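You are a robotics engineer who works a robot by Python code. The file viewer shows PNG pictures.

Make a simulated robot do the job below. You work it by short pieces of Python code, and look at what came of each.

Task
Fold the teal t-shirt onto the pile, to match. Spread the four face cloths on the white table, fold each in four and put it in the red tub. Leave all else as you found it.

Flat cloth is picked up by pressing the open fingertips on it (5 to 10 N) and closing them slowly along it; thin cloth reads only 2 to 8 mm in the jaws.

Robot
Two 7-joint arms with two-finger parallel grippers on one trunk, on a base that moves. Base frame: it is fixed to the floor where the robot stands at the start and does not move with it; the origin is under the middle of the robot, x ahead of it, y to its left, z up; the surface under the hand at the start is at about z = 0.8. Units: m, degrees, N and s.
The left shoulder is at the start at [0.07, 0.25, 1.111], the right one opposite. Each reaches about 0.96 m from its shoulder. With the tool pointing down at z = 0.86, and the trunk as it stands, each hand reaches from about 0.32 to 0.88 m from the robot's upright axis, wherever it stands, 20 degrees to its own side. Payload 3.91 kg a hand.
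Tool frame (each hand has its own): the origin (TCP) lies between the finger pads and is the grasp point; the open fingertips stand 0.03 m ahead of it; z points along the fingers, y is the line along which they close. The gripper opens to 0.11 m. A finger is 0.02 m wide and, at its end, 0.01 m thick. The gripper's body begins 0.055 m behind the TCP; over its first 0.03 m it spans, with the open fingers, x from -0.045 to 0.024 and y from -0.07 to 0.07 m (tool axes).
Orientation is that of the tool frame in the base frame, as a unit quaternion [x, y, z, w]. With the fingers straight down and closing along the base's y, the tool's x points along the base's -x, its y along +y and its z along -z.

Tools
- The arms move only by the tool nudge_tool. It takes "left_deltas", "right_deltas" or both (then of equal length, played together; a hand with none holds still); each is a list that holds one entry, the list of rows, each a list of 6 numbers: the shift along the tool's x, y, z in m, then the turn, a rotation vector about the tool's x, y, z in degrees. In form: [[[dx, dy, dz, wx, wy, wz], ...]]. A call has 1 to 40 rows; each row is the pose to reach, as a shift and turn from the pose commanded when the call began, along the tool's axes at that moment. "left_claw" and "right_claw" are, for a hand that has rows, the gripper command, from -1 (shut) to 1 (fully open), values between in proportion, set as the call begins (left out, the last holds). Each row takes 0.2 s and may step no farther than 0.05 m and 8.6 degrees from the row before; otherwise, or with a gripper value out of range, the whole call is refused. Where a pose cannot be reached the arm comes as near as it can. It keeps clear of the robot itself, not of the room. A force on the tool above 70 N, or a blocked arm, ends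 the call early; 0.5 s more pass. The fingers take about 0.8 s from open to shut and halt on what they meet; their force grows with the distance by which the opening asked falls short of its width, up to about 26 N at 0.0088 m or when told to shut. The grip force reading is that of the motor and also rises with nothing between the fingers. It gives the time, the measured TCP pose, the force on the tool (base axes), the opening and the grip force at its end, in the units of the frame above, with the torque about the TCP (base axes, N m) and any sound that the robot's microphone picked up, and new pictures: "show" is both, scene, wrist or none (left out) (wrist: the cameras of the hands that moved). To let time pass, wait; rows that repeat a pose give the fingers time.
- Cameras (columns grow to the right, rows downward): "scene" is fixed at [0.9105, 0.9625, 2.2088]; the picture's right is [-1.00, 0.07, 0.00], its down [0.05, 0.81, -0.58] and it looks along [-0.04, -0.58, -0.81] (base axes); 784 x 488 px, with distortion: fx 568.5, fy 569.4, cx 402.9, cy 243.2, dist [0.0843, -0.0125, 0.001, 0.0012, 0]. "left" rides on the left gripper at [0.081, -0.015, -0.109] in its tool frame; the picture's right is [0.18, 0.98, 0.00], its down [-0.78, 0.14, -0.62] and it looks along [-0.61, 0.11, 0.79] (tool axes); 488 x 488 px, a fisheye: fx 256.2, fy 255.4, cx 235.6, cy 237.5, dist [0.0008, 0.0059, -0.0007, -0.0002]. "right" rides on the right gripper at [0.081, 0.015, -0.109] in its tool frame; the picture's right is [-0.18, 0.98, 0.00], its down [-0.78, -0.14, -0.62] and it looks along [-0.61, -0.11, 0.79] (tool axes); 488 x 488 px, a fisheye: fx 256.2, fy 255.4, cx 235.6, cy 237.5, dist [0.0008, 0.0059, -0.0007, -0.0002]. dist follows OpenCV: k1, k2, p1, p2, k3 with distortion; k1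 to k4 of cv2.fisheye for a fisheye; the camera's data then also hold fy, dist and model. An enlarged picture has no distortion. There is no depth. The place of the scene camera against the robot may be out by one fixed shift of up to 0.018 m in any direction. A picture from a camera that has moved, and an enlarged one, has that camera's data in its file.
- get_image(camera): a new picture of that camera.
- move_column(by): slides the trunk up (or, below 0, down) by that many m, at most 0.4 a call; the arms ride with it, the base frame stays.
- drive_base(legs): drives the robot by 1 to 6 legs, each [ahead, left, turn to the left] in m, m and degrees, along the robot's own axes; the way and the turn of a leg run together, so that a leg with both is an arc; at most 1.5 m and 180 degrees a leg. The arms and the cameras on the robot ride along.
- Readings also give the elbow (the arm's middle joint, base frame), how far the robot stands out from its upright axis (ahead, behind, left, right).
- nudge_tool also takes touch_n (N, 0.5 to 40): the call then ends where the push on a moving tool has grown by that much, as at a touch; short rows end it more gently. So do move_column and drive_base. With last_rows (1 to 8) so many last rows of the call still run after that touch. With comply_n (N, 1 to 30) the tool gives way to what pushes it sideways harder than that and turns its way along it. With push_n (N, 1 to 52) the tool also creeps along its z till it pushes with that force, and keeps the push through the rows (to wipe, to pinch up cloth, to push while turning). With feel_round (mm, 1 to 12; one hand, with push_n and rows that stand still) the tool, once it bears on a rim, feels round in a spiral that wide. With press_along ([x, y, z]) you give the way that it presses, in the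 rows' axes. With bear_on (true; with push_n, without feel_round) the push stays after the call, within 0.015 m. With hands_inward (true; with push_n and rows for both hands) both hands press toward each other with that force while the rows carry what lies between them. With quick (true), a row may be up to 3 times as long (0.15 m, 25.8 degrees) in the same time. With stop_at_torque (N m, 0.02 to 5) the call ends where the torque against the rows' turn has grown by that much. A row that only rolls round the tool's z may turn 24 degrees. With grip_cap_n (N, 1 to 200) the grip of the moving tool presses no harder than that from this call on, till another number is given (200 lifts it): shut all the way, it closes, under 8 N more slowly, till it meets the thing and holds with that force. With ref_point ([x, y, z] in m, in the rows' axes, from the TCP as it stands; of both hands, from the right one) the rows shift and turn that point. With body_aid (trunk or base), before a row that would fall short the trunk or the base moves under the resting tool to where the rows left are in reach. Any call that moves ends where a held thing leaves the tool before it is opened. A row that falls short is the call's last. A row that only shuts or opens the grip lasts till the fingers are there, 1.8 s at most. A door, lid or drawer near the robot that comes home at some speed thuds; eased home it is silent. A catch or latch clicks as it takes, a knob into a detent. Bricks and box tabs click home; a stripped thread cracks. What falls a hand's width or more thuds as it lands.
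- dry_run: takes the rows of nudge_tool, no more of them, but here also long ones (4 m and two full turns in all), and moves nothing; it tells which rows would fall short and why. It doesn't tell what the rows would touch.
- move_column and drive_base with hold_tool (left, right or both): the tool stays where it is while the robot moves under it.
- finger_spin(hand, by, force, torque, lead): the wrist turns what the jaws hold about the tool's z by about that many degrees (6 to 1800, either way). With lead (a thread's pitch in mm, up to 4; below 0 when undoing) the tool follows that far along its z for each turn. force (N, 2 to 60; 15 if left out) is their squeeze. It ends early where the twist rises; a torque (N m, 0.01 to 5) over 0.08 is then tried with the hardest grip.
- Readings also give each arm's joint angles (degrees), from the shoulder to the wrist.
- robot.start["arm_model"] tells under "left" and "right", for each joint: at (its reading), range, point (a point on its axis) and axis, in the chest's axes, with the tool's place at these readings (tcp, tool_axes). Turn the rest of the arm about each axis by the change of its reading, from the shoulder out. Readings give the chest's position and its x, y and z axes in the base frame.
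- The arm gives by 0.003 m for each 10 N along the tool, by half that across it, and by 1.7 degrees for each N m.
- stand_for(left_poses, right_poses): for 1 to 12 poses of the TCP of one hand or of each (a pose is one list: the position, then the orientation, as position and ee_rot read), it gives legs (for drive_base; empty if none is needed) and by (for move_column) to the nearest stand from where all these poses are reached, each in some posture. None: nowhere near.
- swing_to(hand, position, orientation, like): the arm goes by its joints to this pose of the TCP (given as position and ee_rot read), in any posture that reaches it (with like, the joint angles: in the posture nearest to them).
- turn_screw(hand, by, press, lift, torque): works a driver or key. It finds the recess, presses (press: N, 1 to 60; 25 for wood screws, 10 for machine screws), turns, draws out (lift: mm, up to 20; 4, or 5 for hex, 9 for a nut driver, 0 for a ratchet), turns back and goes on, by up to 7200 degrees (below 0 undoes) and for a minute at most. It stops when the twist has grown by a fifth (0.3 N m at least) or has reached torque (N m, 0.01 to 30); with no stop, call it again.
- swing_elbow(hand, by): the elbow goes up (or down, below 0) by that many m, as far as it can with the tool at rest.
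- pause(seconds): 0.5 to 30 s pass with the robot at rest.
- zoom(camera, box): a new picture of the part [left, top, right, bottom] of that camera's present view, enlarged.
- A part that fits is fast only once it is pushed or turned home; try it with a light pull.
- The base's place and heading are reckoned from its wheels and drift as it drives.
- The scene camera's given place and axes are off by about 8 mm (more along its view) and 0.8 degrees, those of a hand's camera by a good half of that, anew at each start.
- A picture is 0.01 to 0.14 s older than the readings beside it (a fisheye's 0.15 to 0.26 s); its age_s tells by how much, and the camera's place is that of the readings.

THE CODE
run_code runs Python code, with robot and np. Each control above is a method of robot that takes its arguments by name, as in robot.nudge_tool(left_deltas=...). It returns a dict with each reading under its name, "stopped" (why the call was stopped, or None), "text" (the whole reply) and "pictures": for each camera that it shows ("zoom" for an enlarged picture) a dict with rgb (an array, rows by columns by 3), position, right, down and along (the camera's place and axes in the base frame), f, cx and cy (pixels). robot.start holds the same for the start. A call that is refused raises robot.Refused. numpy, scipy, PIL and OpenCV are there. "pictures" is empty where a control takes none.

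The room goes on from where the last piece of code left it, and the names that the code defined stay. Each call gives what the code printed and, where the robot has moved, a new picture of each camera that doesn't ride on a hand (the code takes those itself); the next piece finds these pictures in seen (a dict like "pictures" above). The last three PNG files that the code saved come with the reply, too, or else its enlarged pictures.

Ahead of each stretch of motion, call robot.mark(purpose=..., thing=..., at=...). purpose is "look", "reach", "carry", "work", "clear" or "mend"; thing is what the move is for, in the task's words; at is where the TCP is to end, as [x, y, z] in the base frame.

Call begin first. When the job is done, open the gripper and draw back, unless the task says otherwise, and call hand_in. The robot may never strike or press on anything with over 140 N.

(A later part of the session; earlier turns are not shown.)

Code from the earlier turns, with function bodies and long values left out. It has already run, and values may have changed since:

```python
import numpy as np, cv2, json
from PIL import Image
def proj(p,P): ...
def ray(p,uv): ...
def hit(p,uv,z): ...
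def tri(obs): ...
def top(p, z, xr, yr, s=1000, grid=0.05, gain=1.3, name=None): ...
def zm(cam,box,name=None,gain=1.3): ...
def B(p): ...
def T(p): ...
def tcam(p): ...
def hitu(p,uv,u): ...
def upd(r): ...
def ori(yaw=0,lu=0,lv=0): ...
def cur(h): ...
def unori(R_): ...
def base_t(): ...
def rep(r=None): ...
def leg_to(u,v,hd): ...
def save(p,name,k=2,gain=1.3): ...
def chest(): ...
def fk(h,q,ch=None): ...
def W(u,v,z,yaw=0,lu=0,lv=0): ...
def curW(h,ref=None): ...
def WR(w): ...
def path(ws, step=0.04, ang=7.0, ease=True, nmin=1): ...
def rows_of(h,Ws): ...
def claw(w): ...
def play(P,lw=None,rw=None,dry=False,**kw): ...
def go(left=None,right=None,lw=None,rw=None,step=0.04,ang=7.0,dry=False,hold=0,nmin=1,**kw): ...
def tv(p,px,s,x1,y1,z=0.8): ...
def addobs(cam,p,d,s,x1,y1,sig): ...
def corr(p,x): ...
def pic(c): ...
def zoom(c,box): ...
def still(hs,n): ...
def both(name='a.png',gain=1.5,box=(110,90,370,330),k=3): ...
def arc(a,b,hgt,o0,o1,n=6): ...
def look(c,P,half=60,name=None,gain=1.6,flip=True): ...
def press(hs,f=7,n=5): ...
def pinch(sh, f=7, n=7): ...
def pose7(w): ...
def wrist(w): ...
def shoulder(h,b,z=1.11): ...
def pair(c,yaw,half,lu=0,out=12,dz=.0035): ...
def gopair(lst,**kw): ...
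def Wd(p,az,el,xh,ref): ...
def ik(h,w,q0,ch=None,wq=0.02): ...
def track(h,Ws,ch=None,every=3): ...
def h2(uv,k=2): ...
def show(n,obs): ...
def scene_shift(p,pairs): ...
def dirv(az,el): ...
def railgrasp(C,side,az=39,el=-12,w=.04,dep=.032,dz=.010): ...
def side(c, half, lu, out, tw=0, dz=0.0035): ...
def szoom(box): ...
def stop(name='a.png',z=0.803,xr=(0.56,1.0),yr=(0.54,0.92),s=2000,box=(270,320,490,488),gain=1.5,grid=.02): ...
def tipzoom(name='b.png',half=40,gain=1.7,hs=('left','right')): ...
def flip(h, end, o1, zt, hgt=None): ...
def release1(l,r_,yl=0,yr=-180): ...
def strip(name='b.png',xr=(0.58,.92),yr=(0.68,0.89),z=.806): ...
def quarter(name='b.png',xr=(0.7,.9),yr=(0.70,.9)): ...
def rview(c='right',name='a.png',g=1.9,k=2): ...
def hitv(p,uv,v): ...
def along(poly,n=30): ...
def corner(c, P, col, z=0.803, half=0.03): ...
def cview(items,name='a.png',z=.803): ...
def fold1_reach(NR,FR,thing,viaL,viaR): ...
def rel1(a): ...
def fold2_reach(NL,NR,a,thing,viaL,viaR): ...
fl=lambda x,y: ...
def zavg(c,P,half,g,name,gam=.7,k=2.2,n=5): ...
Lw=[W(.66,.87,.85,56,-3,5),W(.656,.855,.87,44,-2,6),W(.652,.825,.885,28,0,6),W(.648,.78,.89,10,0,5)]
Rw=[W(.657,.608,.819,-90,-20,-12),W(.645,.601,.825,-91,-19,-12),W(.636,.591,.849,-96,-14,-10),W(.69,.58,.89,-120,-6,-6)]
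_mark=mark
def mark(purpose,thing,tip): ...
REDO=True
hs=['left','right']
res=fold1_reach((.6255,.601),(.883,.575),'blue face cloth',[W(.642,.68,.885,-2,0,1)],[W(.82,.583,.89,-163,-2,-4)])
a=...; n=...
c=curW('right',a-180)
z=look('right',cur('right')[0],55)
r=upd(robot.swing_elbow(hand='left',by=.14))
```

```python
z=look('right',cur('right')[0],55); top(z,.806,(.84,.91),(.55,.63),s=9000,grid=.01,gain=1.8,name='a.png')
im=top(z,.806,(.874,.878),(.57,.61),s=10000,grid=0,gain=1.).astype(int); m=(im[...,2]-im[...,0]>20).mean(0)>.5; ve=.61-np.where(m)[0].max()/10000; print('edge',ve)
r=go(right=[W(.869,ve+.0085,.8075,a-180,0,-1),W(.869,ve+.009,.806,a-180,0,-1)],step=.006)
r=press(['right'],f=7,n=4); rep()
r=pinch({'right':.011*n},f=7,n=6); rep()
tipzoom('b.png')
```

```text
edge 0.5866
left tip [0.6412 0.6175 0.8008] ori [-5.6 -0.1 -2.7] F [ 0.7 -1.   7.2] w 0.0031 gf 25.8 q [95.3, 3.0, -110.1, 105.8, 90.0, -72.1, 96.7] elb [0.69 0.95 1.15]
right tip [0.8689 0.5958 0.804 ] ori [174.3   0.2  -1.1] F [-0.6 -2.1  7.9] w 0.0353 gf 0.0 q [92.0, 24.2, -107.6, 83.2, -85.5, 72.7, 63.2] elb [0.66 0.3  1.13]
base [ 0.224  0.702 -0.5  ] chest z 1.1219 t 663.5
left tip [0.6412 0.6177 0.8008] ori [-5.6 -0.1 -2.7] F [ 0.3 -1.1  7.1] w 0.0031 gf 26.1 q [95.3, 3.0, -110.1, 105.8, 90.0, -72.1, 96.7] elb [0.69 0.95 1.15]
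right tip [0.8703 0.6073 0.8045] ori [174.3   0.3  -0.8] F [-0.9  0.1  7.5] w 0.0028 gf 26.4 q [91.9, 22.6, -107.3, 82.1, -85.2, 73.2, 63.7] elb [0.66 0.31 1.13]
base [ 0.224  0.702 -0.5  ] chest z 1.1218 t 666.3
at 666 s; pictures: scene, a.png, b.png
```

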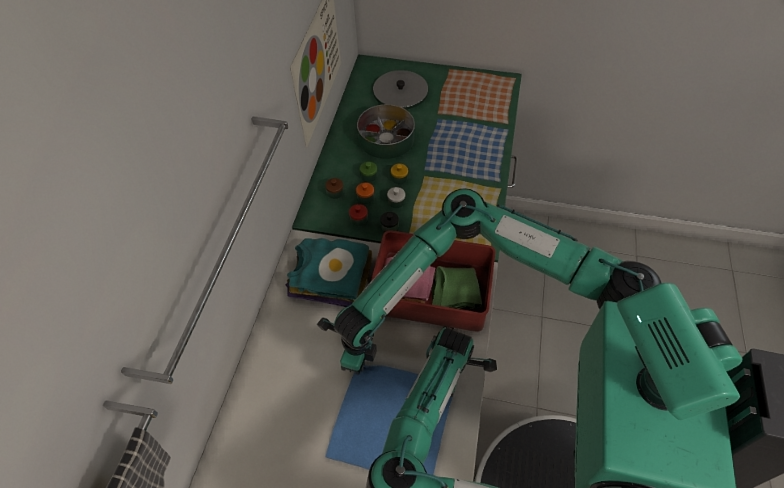

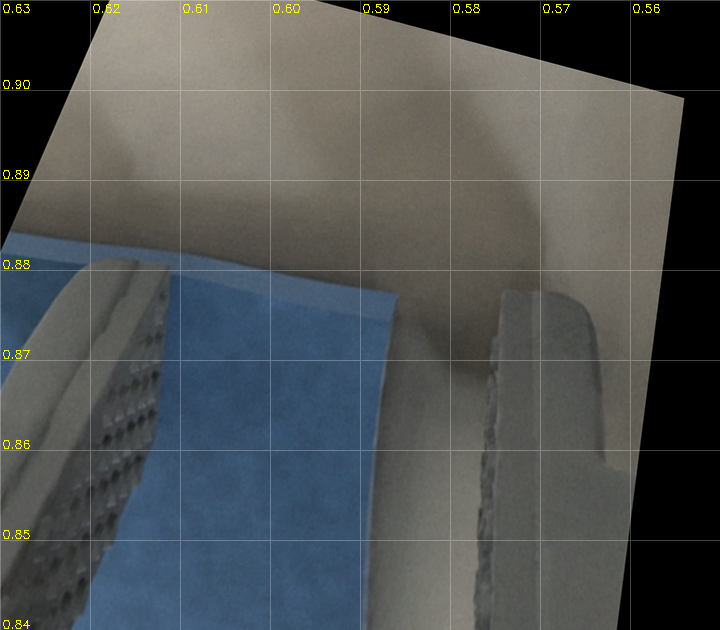

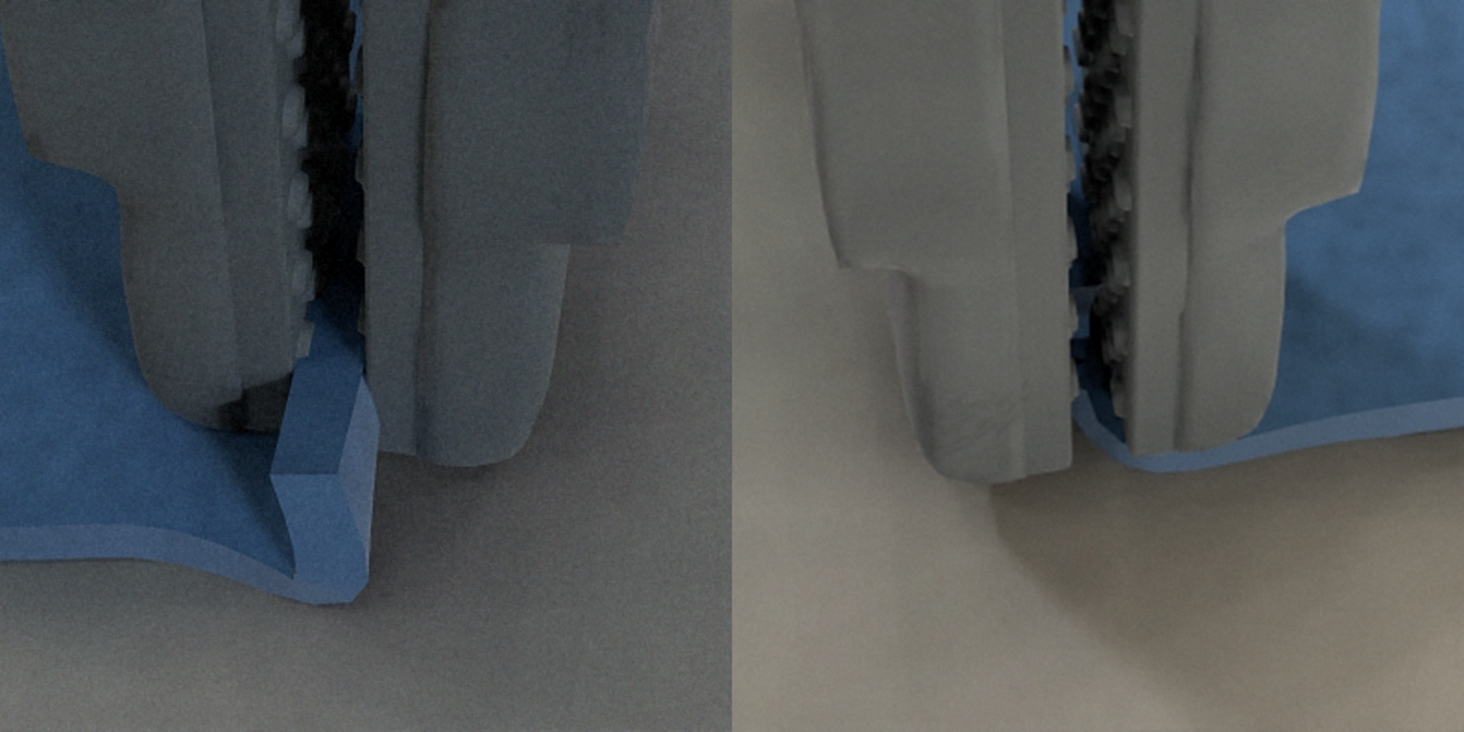

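```python
Lw=flip('left',(.657,.829),[a,0,23],.815); Rw=flip('right',(.886,.807),[a-180,-5,22],.819)
r=go(left=Lw,right=Rw,dry=True)
if 'short' not in r['text']:
    mark('work','blue face cloth',[.657,.829,.815]); r=go(left=Lw,right=Rw,lw=0,rw=0,step=.028,grip_cap_n=200); rep()
    strip('b.png',xr=(.60,.95),yr=(.68,.89)); tipzoom('a.png',half=90)
```

```text
10 rows: every row is in reach
left tip [0.6571 0.8307 0.8129] ori [-5.8  0.  22.8] F [-0.6  0.5  2.6] w 0.0028 gf 26.3 q [90.7, 52.7, -109.1, 127.5, 85.1, -53.1, 67.9] elb [0.55 1.26 1.12]
right tip [0.8858 0.8075 0.8154] ori [174.2  -5.   22.4] F [-0.6 -0.1  0.7] w 0.0025 gf 26.0 q [90.6, -18.3, -113.6, 43.9, -87.8, 91.0, 67.0] elb [0.66 0.59 1.12]
base [ 0.224  0.702 -0.5  ] chest z 1.1198 t 669.4
at 670 s; pictures: scene, b.png, a.png
```

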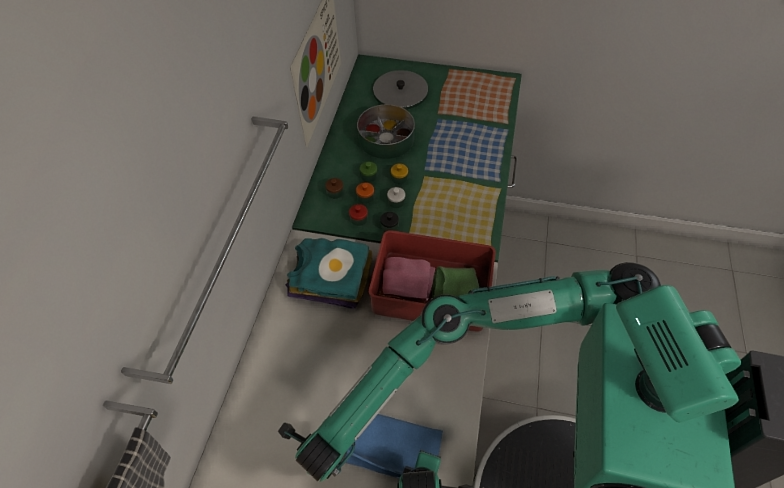

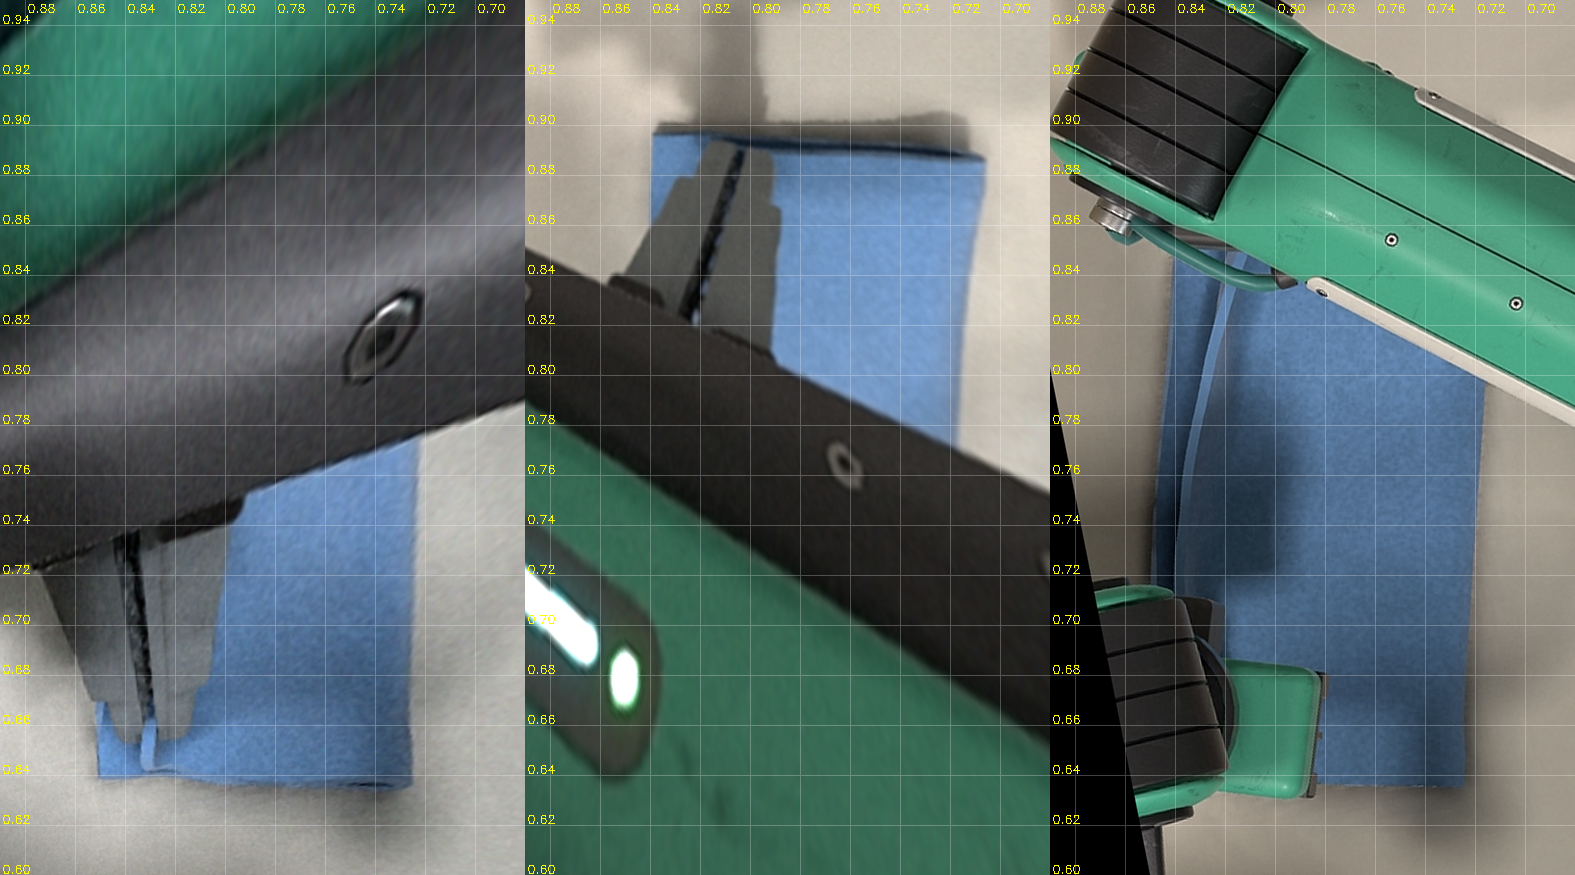

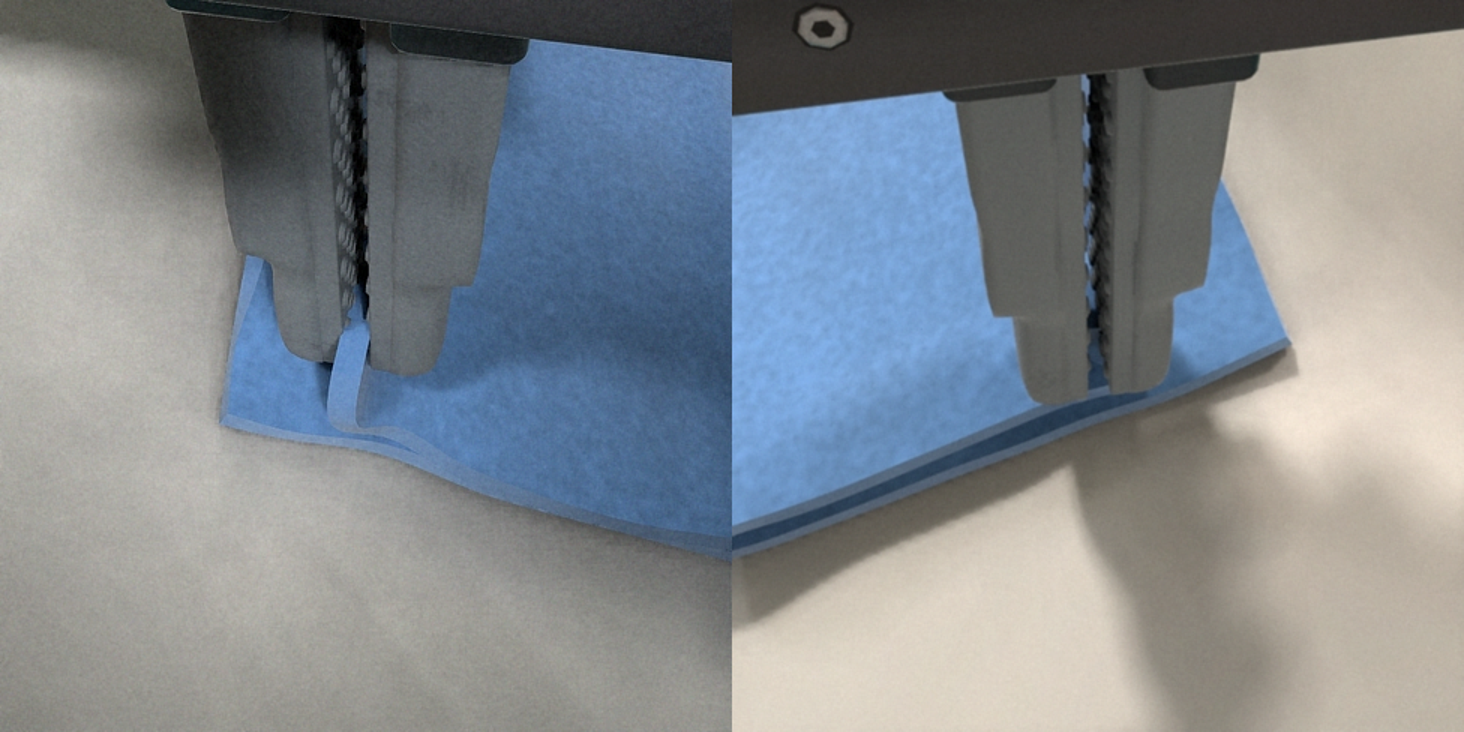

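```python
mark('clear','blue face cloth',[.655,.855,.878])
r=rel1(a); rep()
strip('b.png',xr=(.60,.95),yr=(.68,.89)); both('a.png',box=(0,0,488,488),k=1.6)
```

```text
left tip [0.6524 0.8571 0.878 ] ori [-37.6  -0.1  16.7] F [0.  0.3 0. ] w 0.0238 gf 0.0 q [98.1, 55.1, -104.9, 130.7, 92.4, -64.7, 36.7] elb [0.54 1.27 1.15]
right tip [0.8453 0.798  0.8856] ori [-157.7   -3.5   -1.5] F [-0.3 -0.3 -0.6] w 0.0235 gf 0.0 q [96.8, 2.2, -102.1, 74.6, -83.1, 77.8, 48.6] elb [0.69 0.45 1.16]
base [ 0.224  0.702 -0.5  ] chest z 1.1214 t 672.9
at 673 s; pictures: scene, b.png, a.png
```

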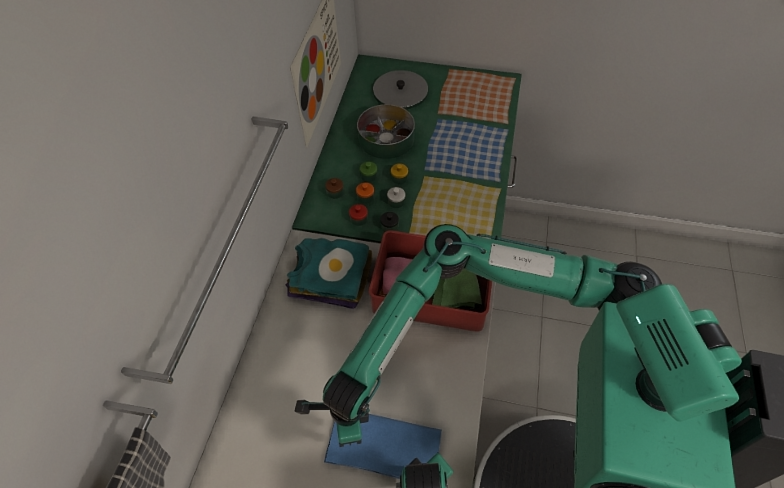

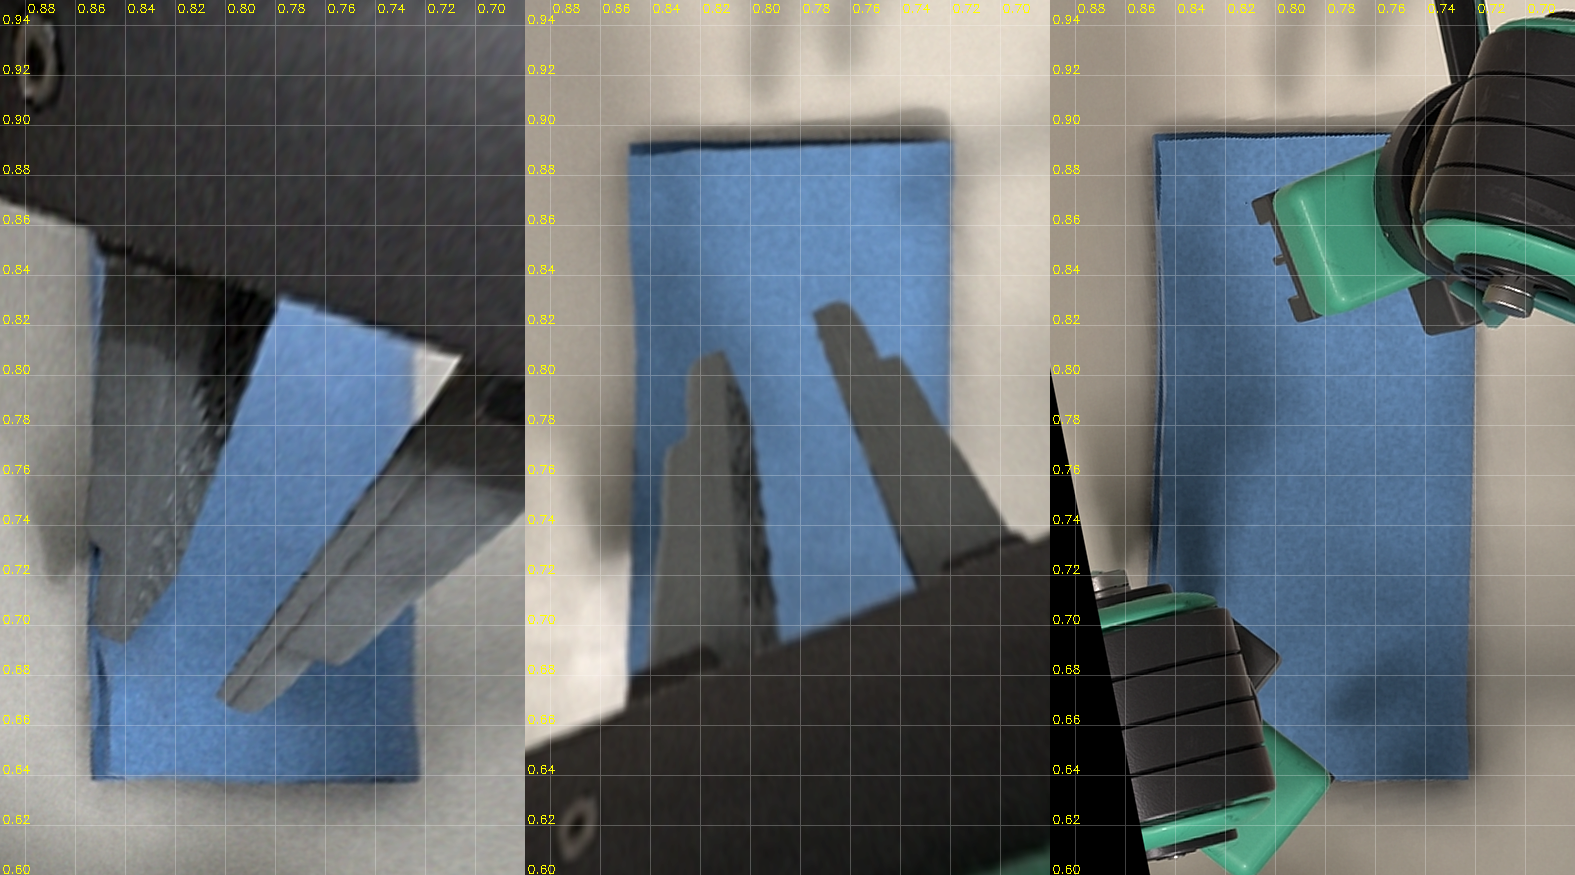

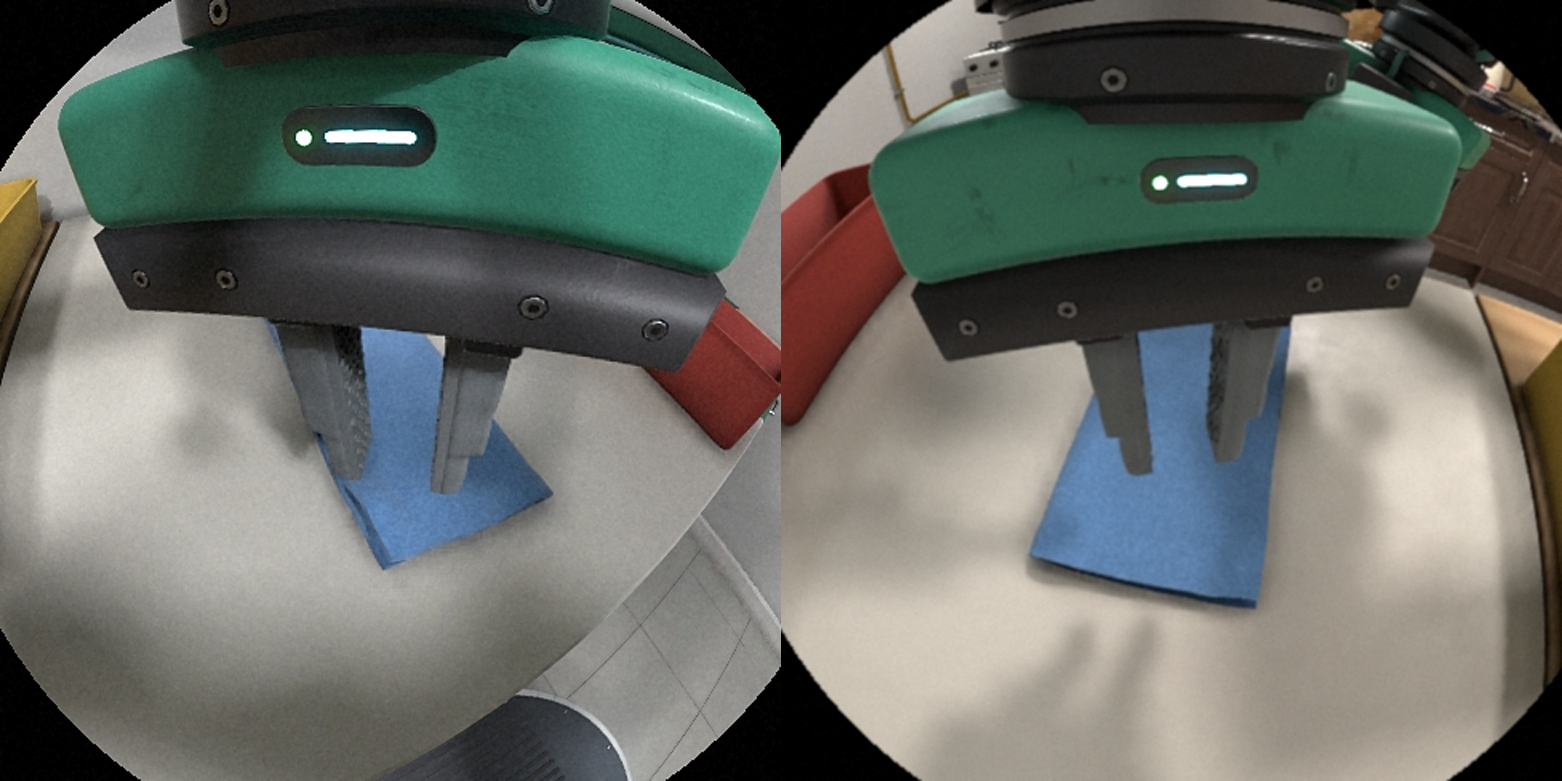

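```python
a=-0.6
res=fold2_reach((.639,.849),(.638,.723),a,'blue face cloth',[W(.665,.846,.877,-72,0,20)],[W(.72,.735,.887,-108,-2,-18)])
if res:
    t,n=res
    tipzoom('a.png',half=55)
    r=press(hs,f=7,n=4); rep()
    r=pinch({h:.012*t for h in hs},f=7,n=7); rep()
    tipzoom('b.png',half=55)
```

```text
12 rows: every row is in reach
left tip [0.6677 0.8295 0.8064] ori [-90.6   0.2  19.8] F [-0.3  1.9  6.3] w 0.0417 gf 0.1 q [89.0, 50.5, -107.7, 125.1, 84.0, -56.2, -16.3] elb [0.56 1.25 1.11]
right tip [0.6679 0.743  0.8084] ori [-90.6  -0.3 -20.1] F [-0.1 -2.4  6.4] w 0.0423 gf 0.0 q [87.0, 23.8, -103.8, 115.5, -100.7, 57.5, 3.7] elb [0.66 0.31 1.1 ]
base [ 0.224  0.702 -0.5  ] chest z 1.123 t 678.3
left tip [0.6796 0.8286 0.8064] ori [-90.8   0.1  20. ] F [-0.7  0.2  7.1] w 0.0104 gf 23.9 q [88.8, 50.0, -107.1, 123.1, 85.3, -56.2, -18.1] elb [0.57 1.24 1.11]
right tip [0.6805 0.7437 0.8092] ori [-90.6  -0.2 -20.4] F [ 0.9 -1.2  8. ] w 0.007 gf 22.2 q [86.8, 23.9, -103.3, 113.5, -99.3, 57.4, 1.2] elb [0.66 0.31 1.1 ]
base [ 0.224  0.702 -0.5  ] chest z 1.1229 t 681.8
at 682 s; pictures: scene, a.png, b.png
```

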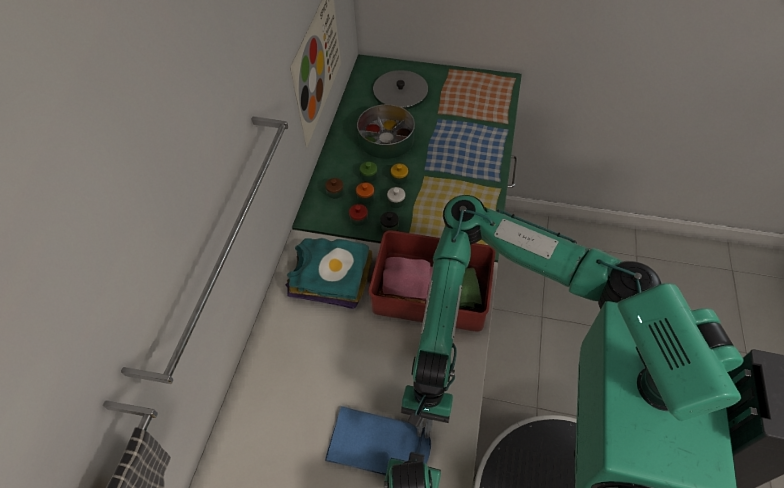

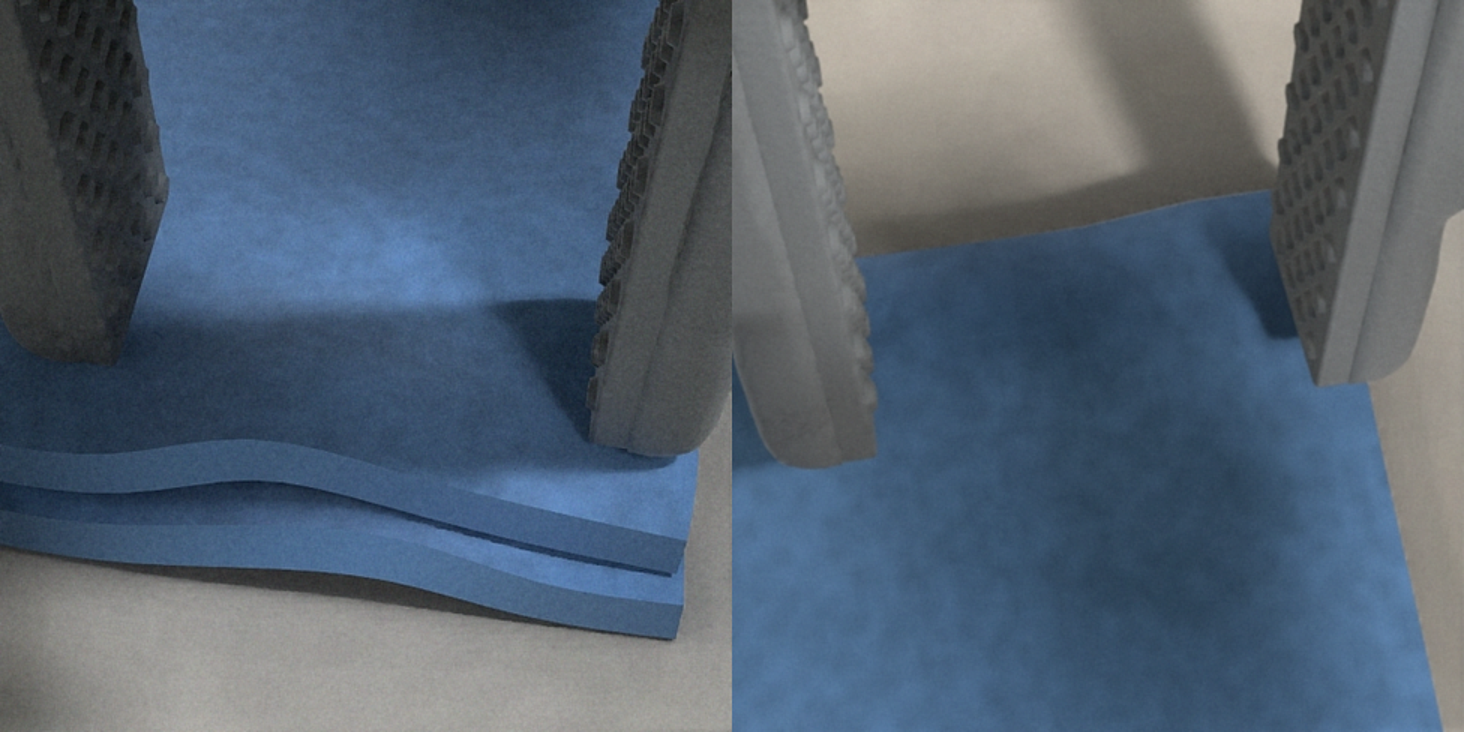

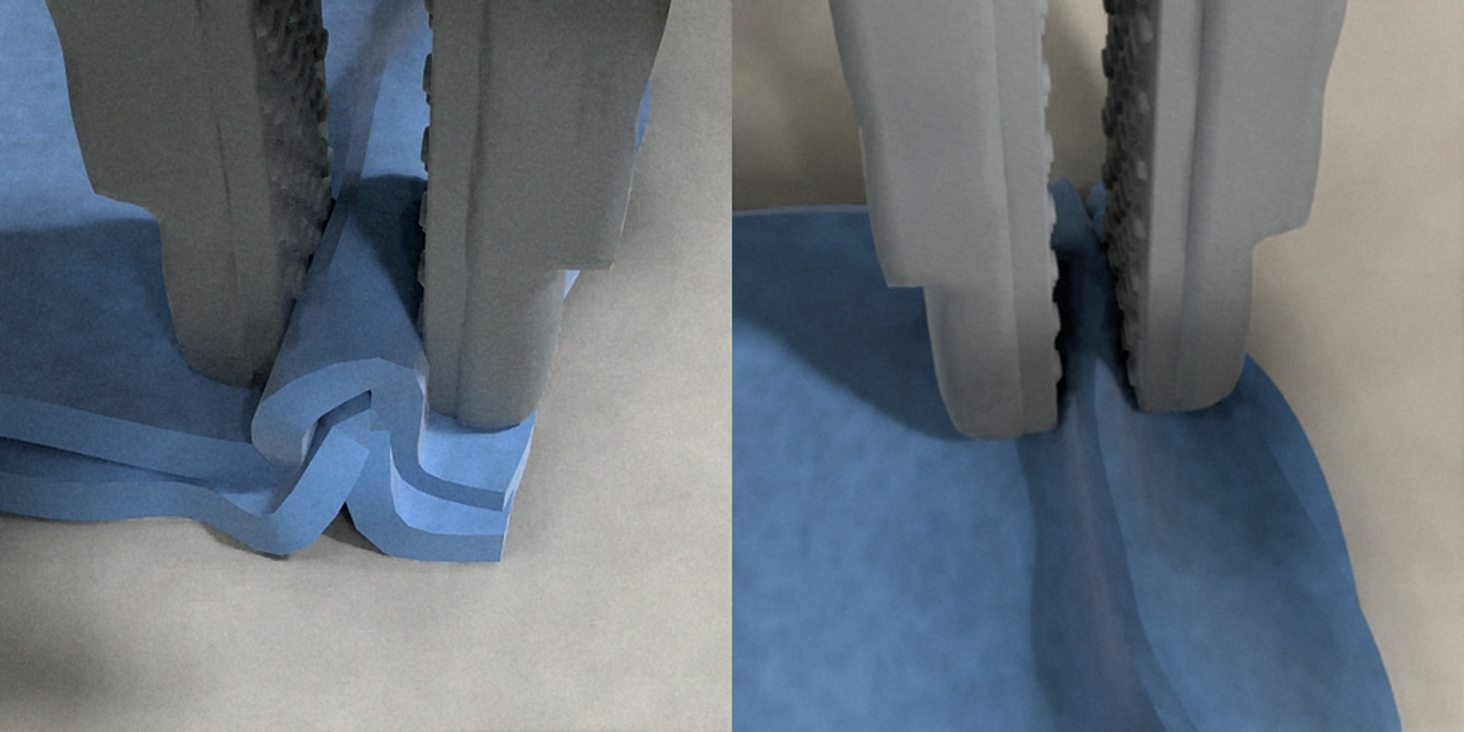

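```python
Lw=flip('left',(.835,.827),[a-90,24,18],.823); Rw=flip('right',(.836,.7415),[a-90,22,-20],.826)
r=go(left=Lw,right=Rw,dry=True)
if 'short' not in r['text']:
    mark('work','blue face cloth',[.835,.827,.823]); r=go(left=Lw,right=Rw,step=.025); rep()
    tipzoom('b.png',half=100)
```

```text
7 rows: every row is in reach
left tip [0.8356 0.827  0.8207] ori [-90.5  24.3  18. ] F [ 2.  -0.4  1.2] w 0.0101 gf 23.4 q [86.0, 30.0, -100.0, 73.9, 119.9, -83.5, -50.9] elb [0.65 1.13 1.09]
right tip [0.8353 0.741  0.8236] ori [-90.8  22.2 -19.8] F [0.2 0.1 3.9] w 0.0059 gf 19.9 q [82.4, 12.2, -93.3, 65.8, -64.9, 80.6, -40.1] elb [0.68 0.38 1.07]
base [ 0.224  0.702 -0.5  ] chest z 1.1215 t 684.4
at 684 s; pictures: scene, b.png
```

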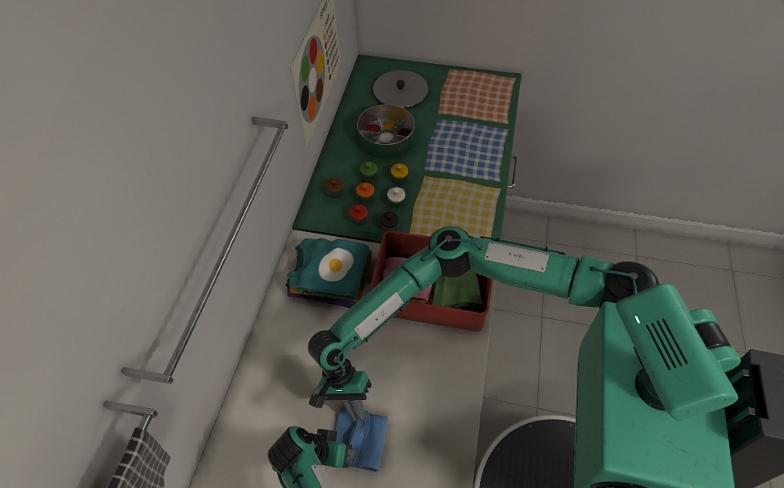

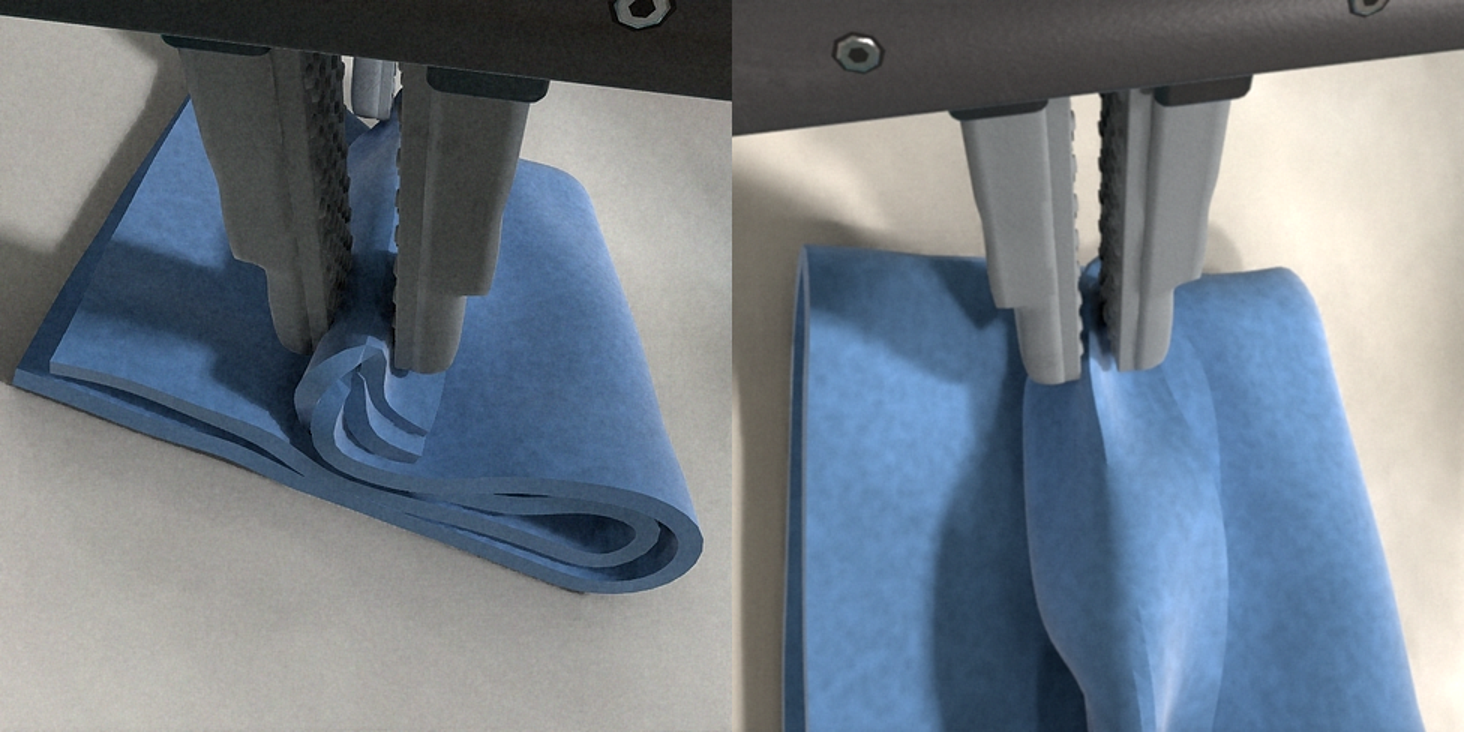

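```python
mark('clear','blue face cloth',[.886,.832,.85])
l=curW('left',-91); r_=curW('right',-91)
r=go(left=[l+[.008,0,.004,0,-3,0]],right=[r_+[.008,0,.004,0,-3,0]],lw=.034,rw=.034,nmin=3)
r=go(left=[l+[.028,0,.012,0,-8,0],l+[.05,.006,.03,0,-14,0]],right=[r_+[.028,-.001,.012,0,-8,0],r_+[.05,-.004,.03,0,-14,0]],step=.014); rep()
tipzoom('b.png',half=110)
b=top(pic('right'),0.812,(.73,.93),(.68,.88),s=3500,gain=1.6,grid=.02); c=top(szoom((305,385,405,480)),0.812,(.73,.93),(.68,.88),s=3500,gain=1.6,grid=.02)
Image.fromarray(np.hstack([b,c])).save('a.png')
```

```text
left tip [0.8858 0.8332 0.8506] ori [-90.6  10.6  17.8] F [ 0.4 -0.1 -0.5] w 0.0342 gf 0.1 q [89.9, 31.4, -99.6, 75.6, 112.8, -76.2, -50.3] elb [0.65 1.14 1.12]
right tip [0.8845 0.7366 0.854 ] ori [-91.    8.2 -19.6] F [-0.3 -0.4 -0.9] w 0.0339 gf 0.1 q [86.7, 13.5, -94.0, 68.4, -72.8, 73.5, -38.1] elb [0.68 0.37 1.1 ]
base [ 0.224  0.702 -0.5  ] chest z 1.1235 t 687.5
at 688 s; pictures: scene, b.png, a.png
```

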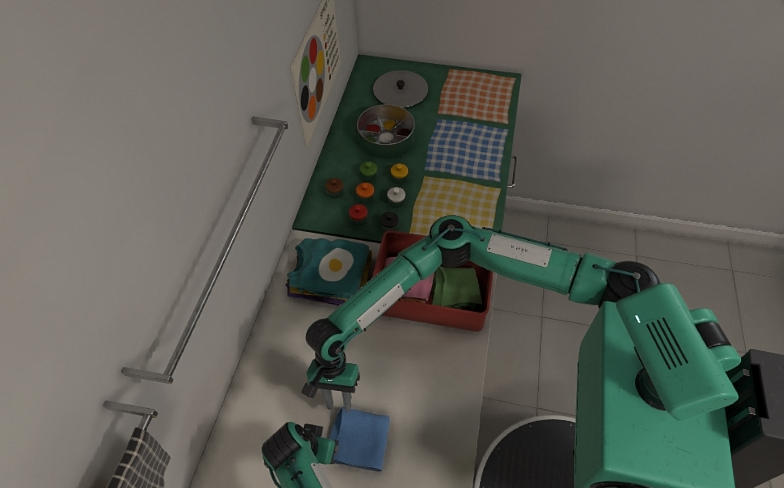

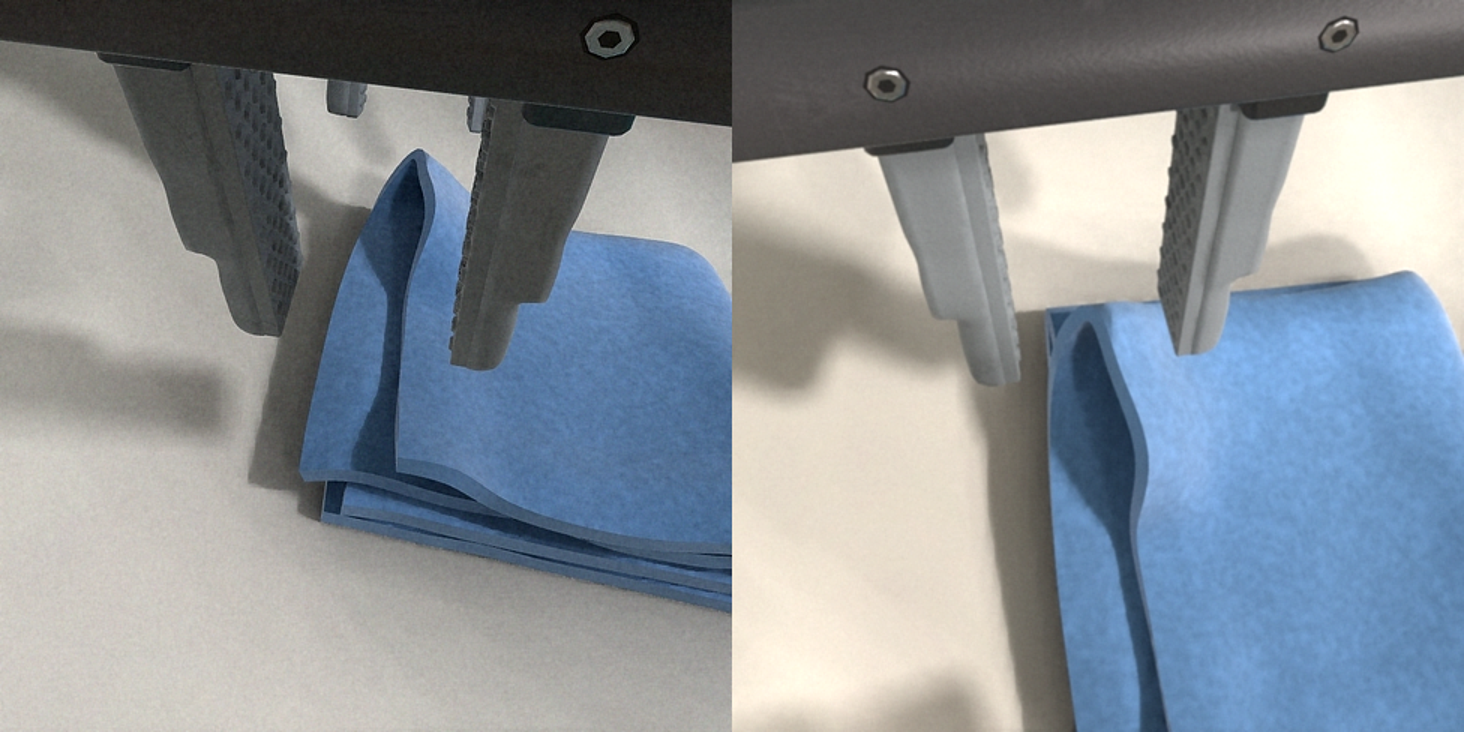

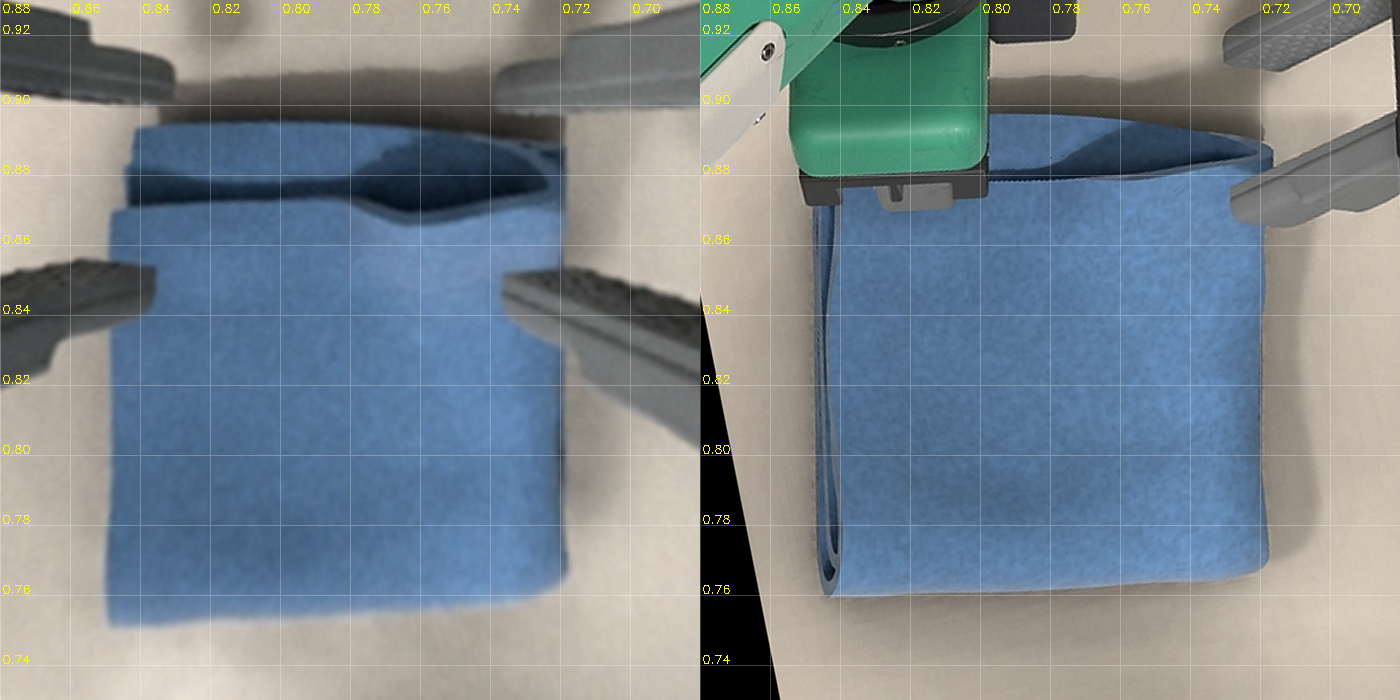

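```python
l=curW('left',-91)
Lw=[l+[.03,.012,.016,0,-4,0],W(.89,.90,.93,-75,0,16),W(.76,.97,1.0,-45,0,8)]
Rw=[W(.872,.733,.872,-82,7,-17),W(.803,.768,.877,-28,8,-6),W(.777,.783,.836,2,10,0)]
r=go(left=Lw,right=Rw,dry=True)
if 'short' not in r['text']:
    mark('reach','blue face cloth',[.78,.783,.818]); r=go(left=Lw,right=Rw,lw=.08,rw=.046,ang=8); rep()
    top(pic('right'),.815,(.72,.88),(.69,.88),s=4000,grid=.02,gain=1.7,name='a.png')
    p=szoom((305,385,405,480)); save(p,'c.png',1.5,1.7)
    Rw=[W(.785,.782,.86,2,10),W(.78,.76,.96,-12,8),W(.70,.64,1.035,-75,6),W(.59,.48,1.045,-148,10),W(.53,.36,1.025,-180,14)]
    Rd=[W(.56,.343,.988,-180,10),W(.62,.343,.947,-180,3),W(.68,.343,.897,-180,-4),W(.711,.343,.846,-180,-9)]
    r=go(right=Rw+Rd,dry=True)
```

```text
15 rows: every row is in reach
left tip [0.7589 0.9708 0.9989] ori [-44.9  -0.4   8. ] F [0.  0.  0.1] w 0.0801 gf 0.1 q [113.3, 57.7, -104.4, 110.5, 107.8, -84.4, 6.5] elb [0.51 1.28 1.21]
right tip [0.777  0.7829 0.8351] ori [2.3 9.7 0. ] F [-0.4 -0.5 -0.6] w 0.0459 gf 0.1 q [87.8, 4.8, -97.2, 78.7, -81.5, 85.0, -109.7] elb [0.69 0.44 1.1 ]
base [ 0.224  0.702 -0.5  ] chest z 1.1227 t 690.8
36 rows: right hand would fall short: row 29, 30, 31, 32, 33, 34, 35, 36 (row 29: joint 6, 7 at its end (1 is at the shoulder); short by 0.014 m and 119.0 degrees; another posture of the arm reaches the last pose; with body_aid the robot looks for a place from which the rows are in reach)
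at 691 s; pictures: scene, a.png, c.png
```

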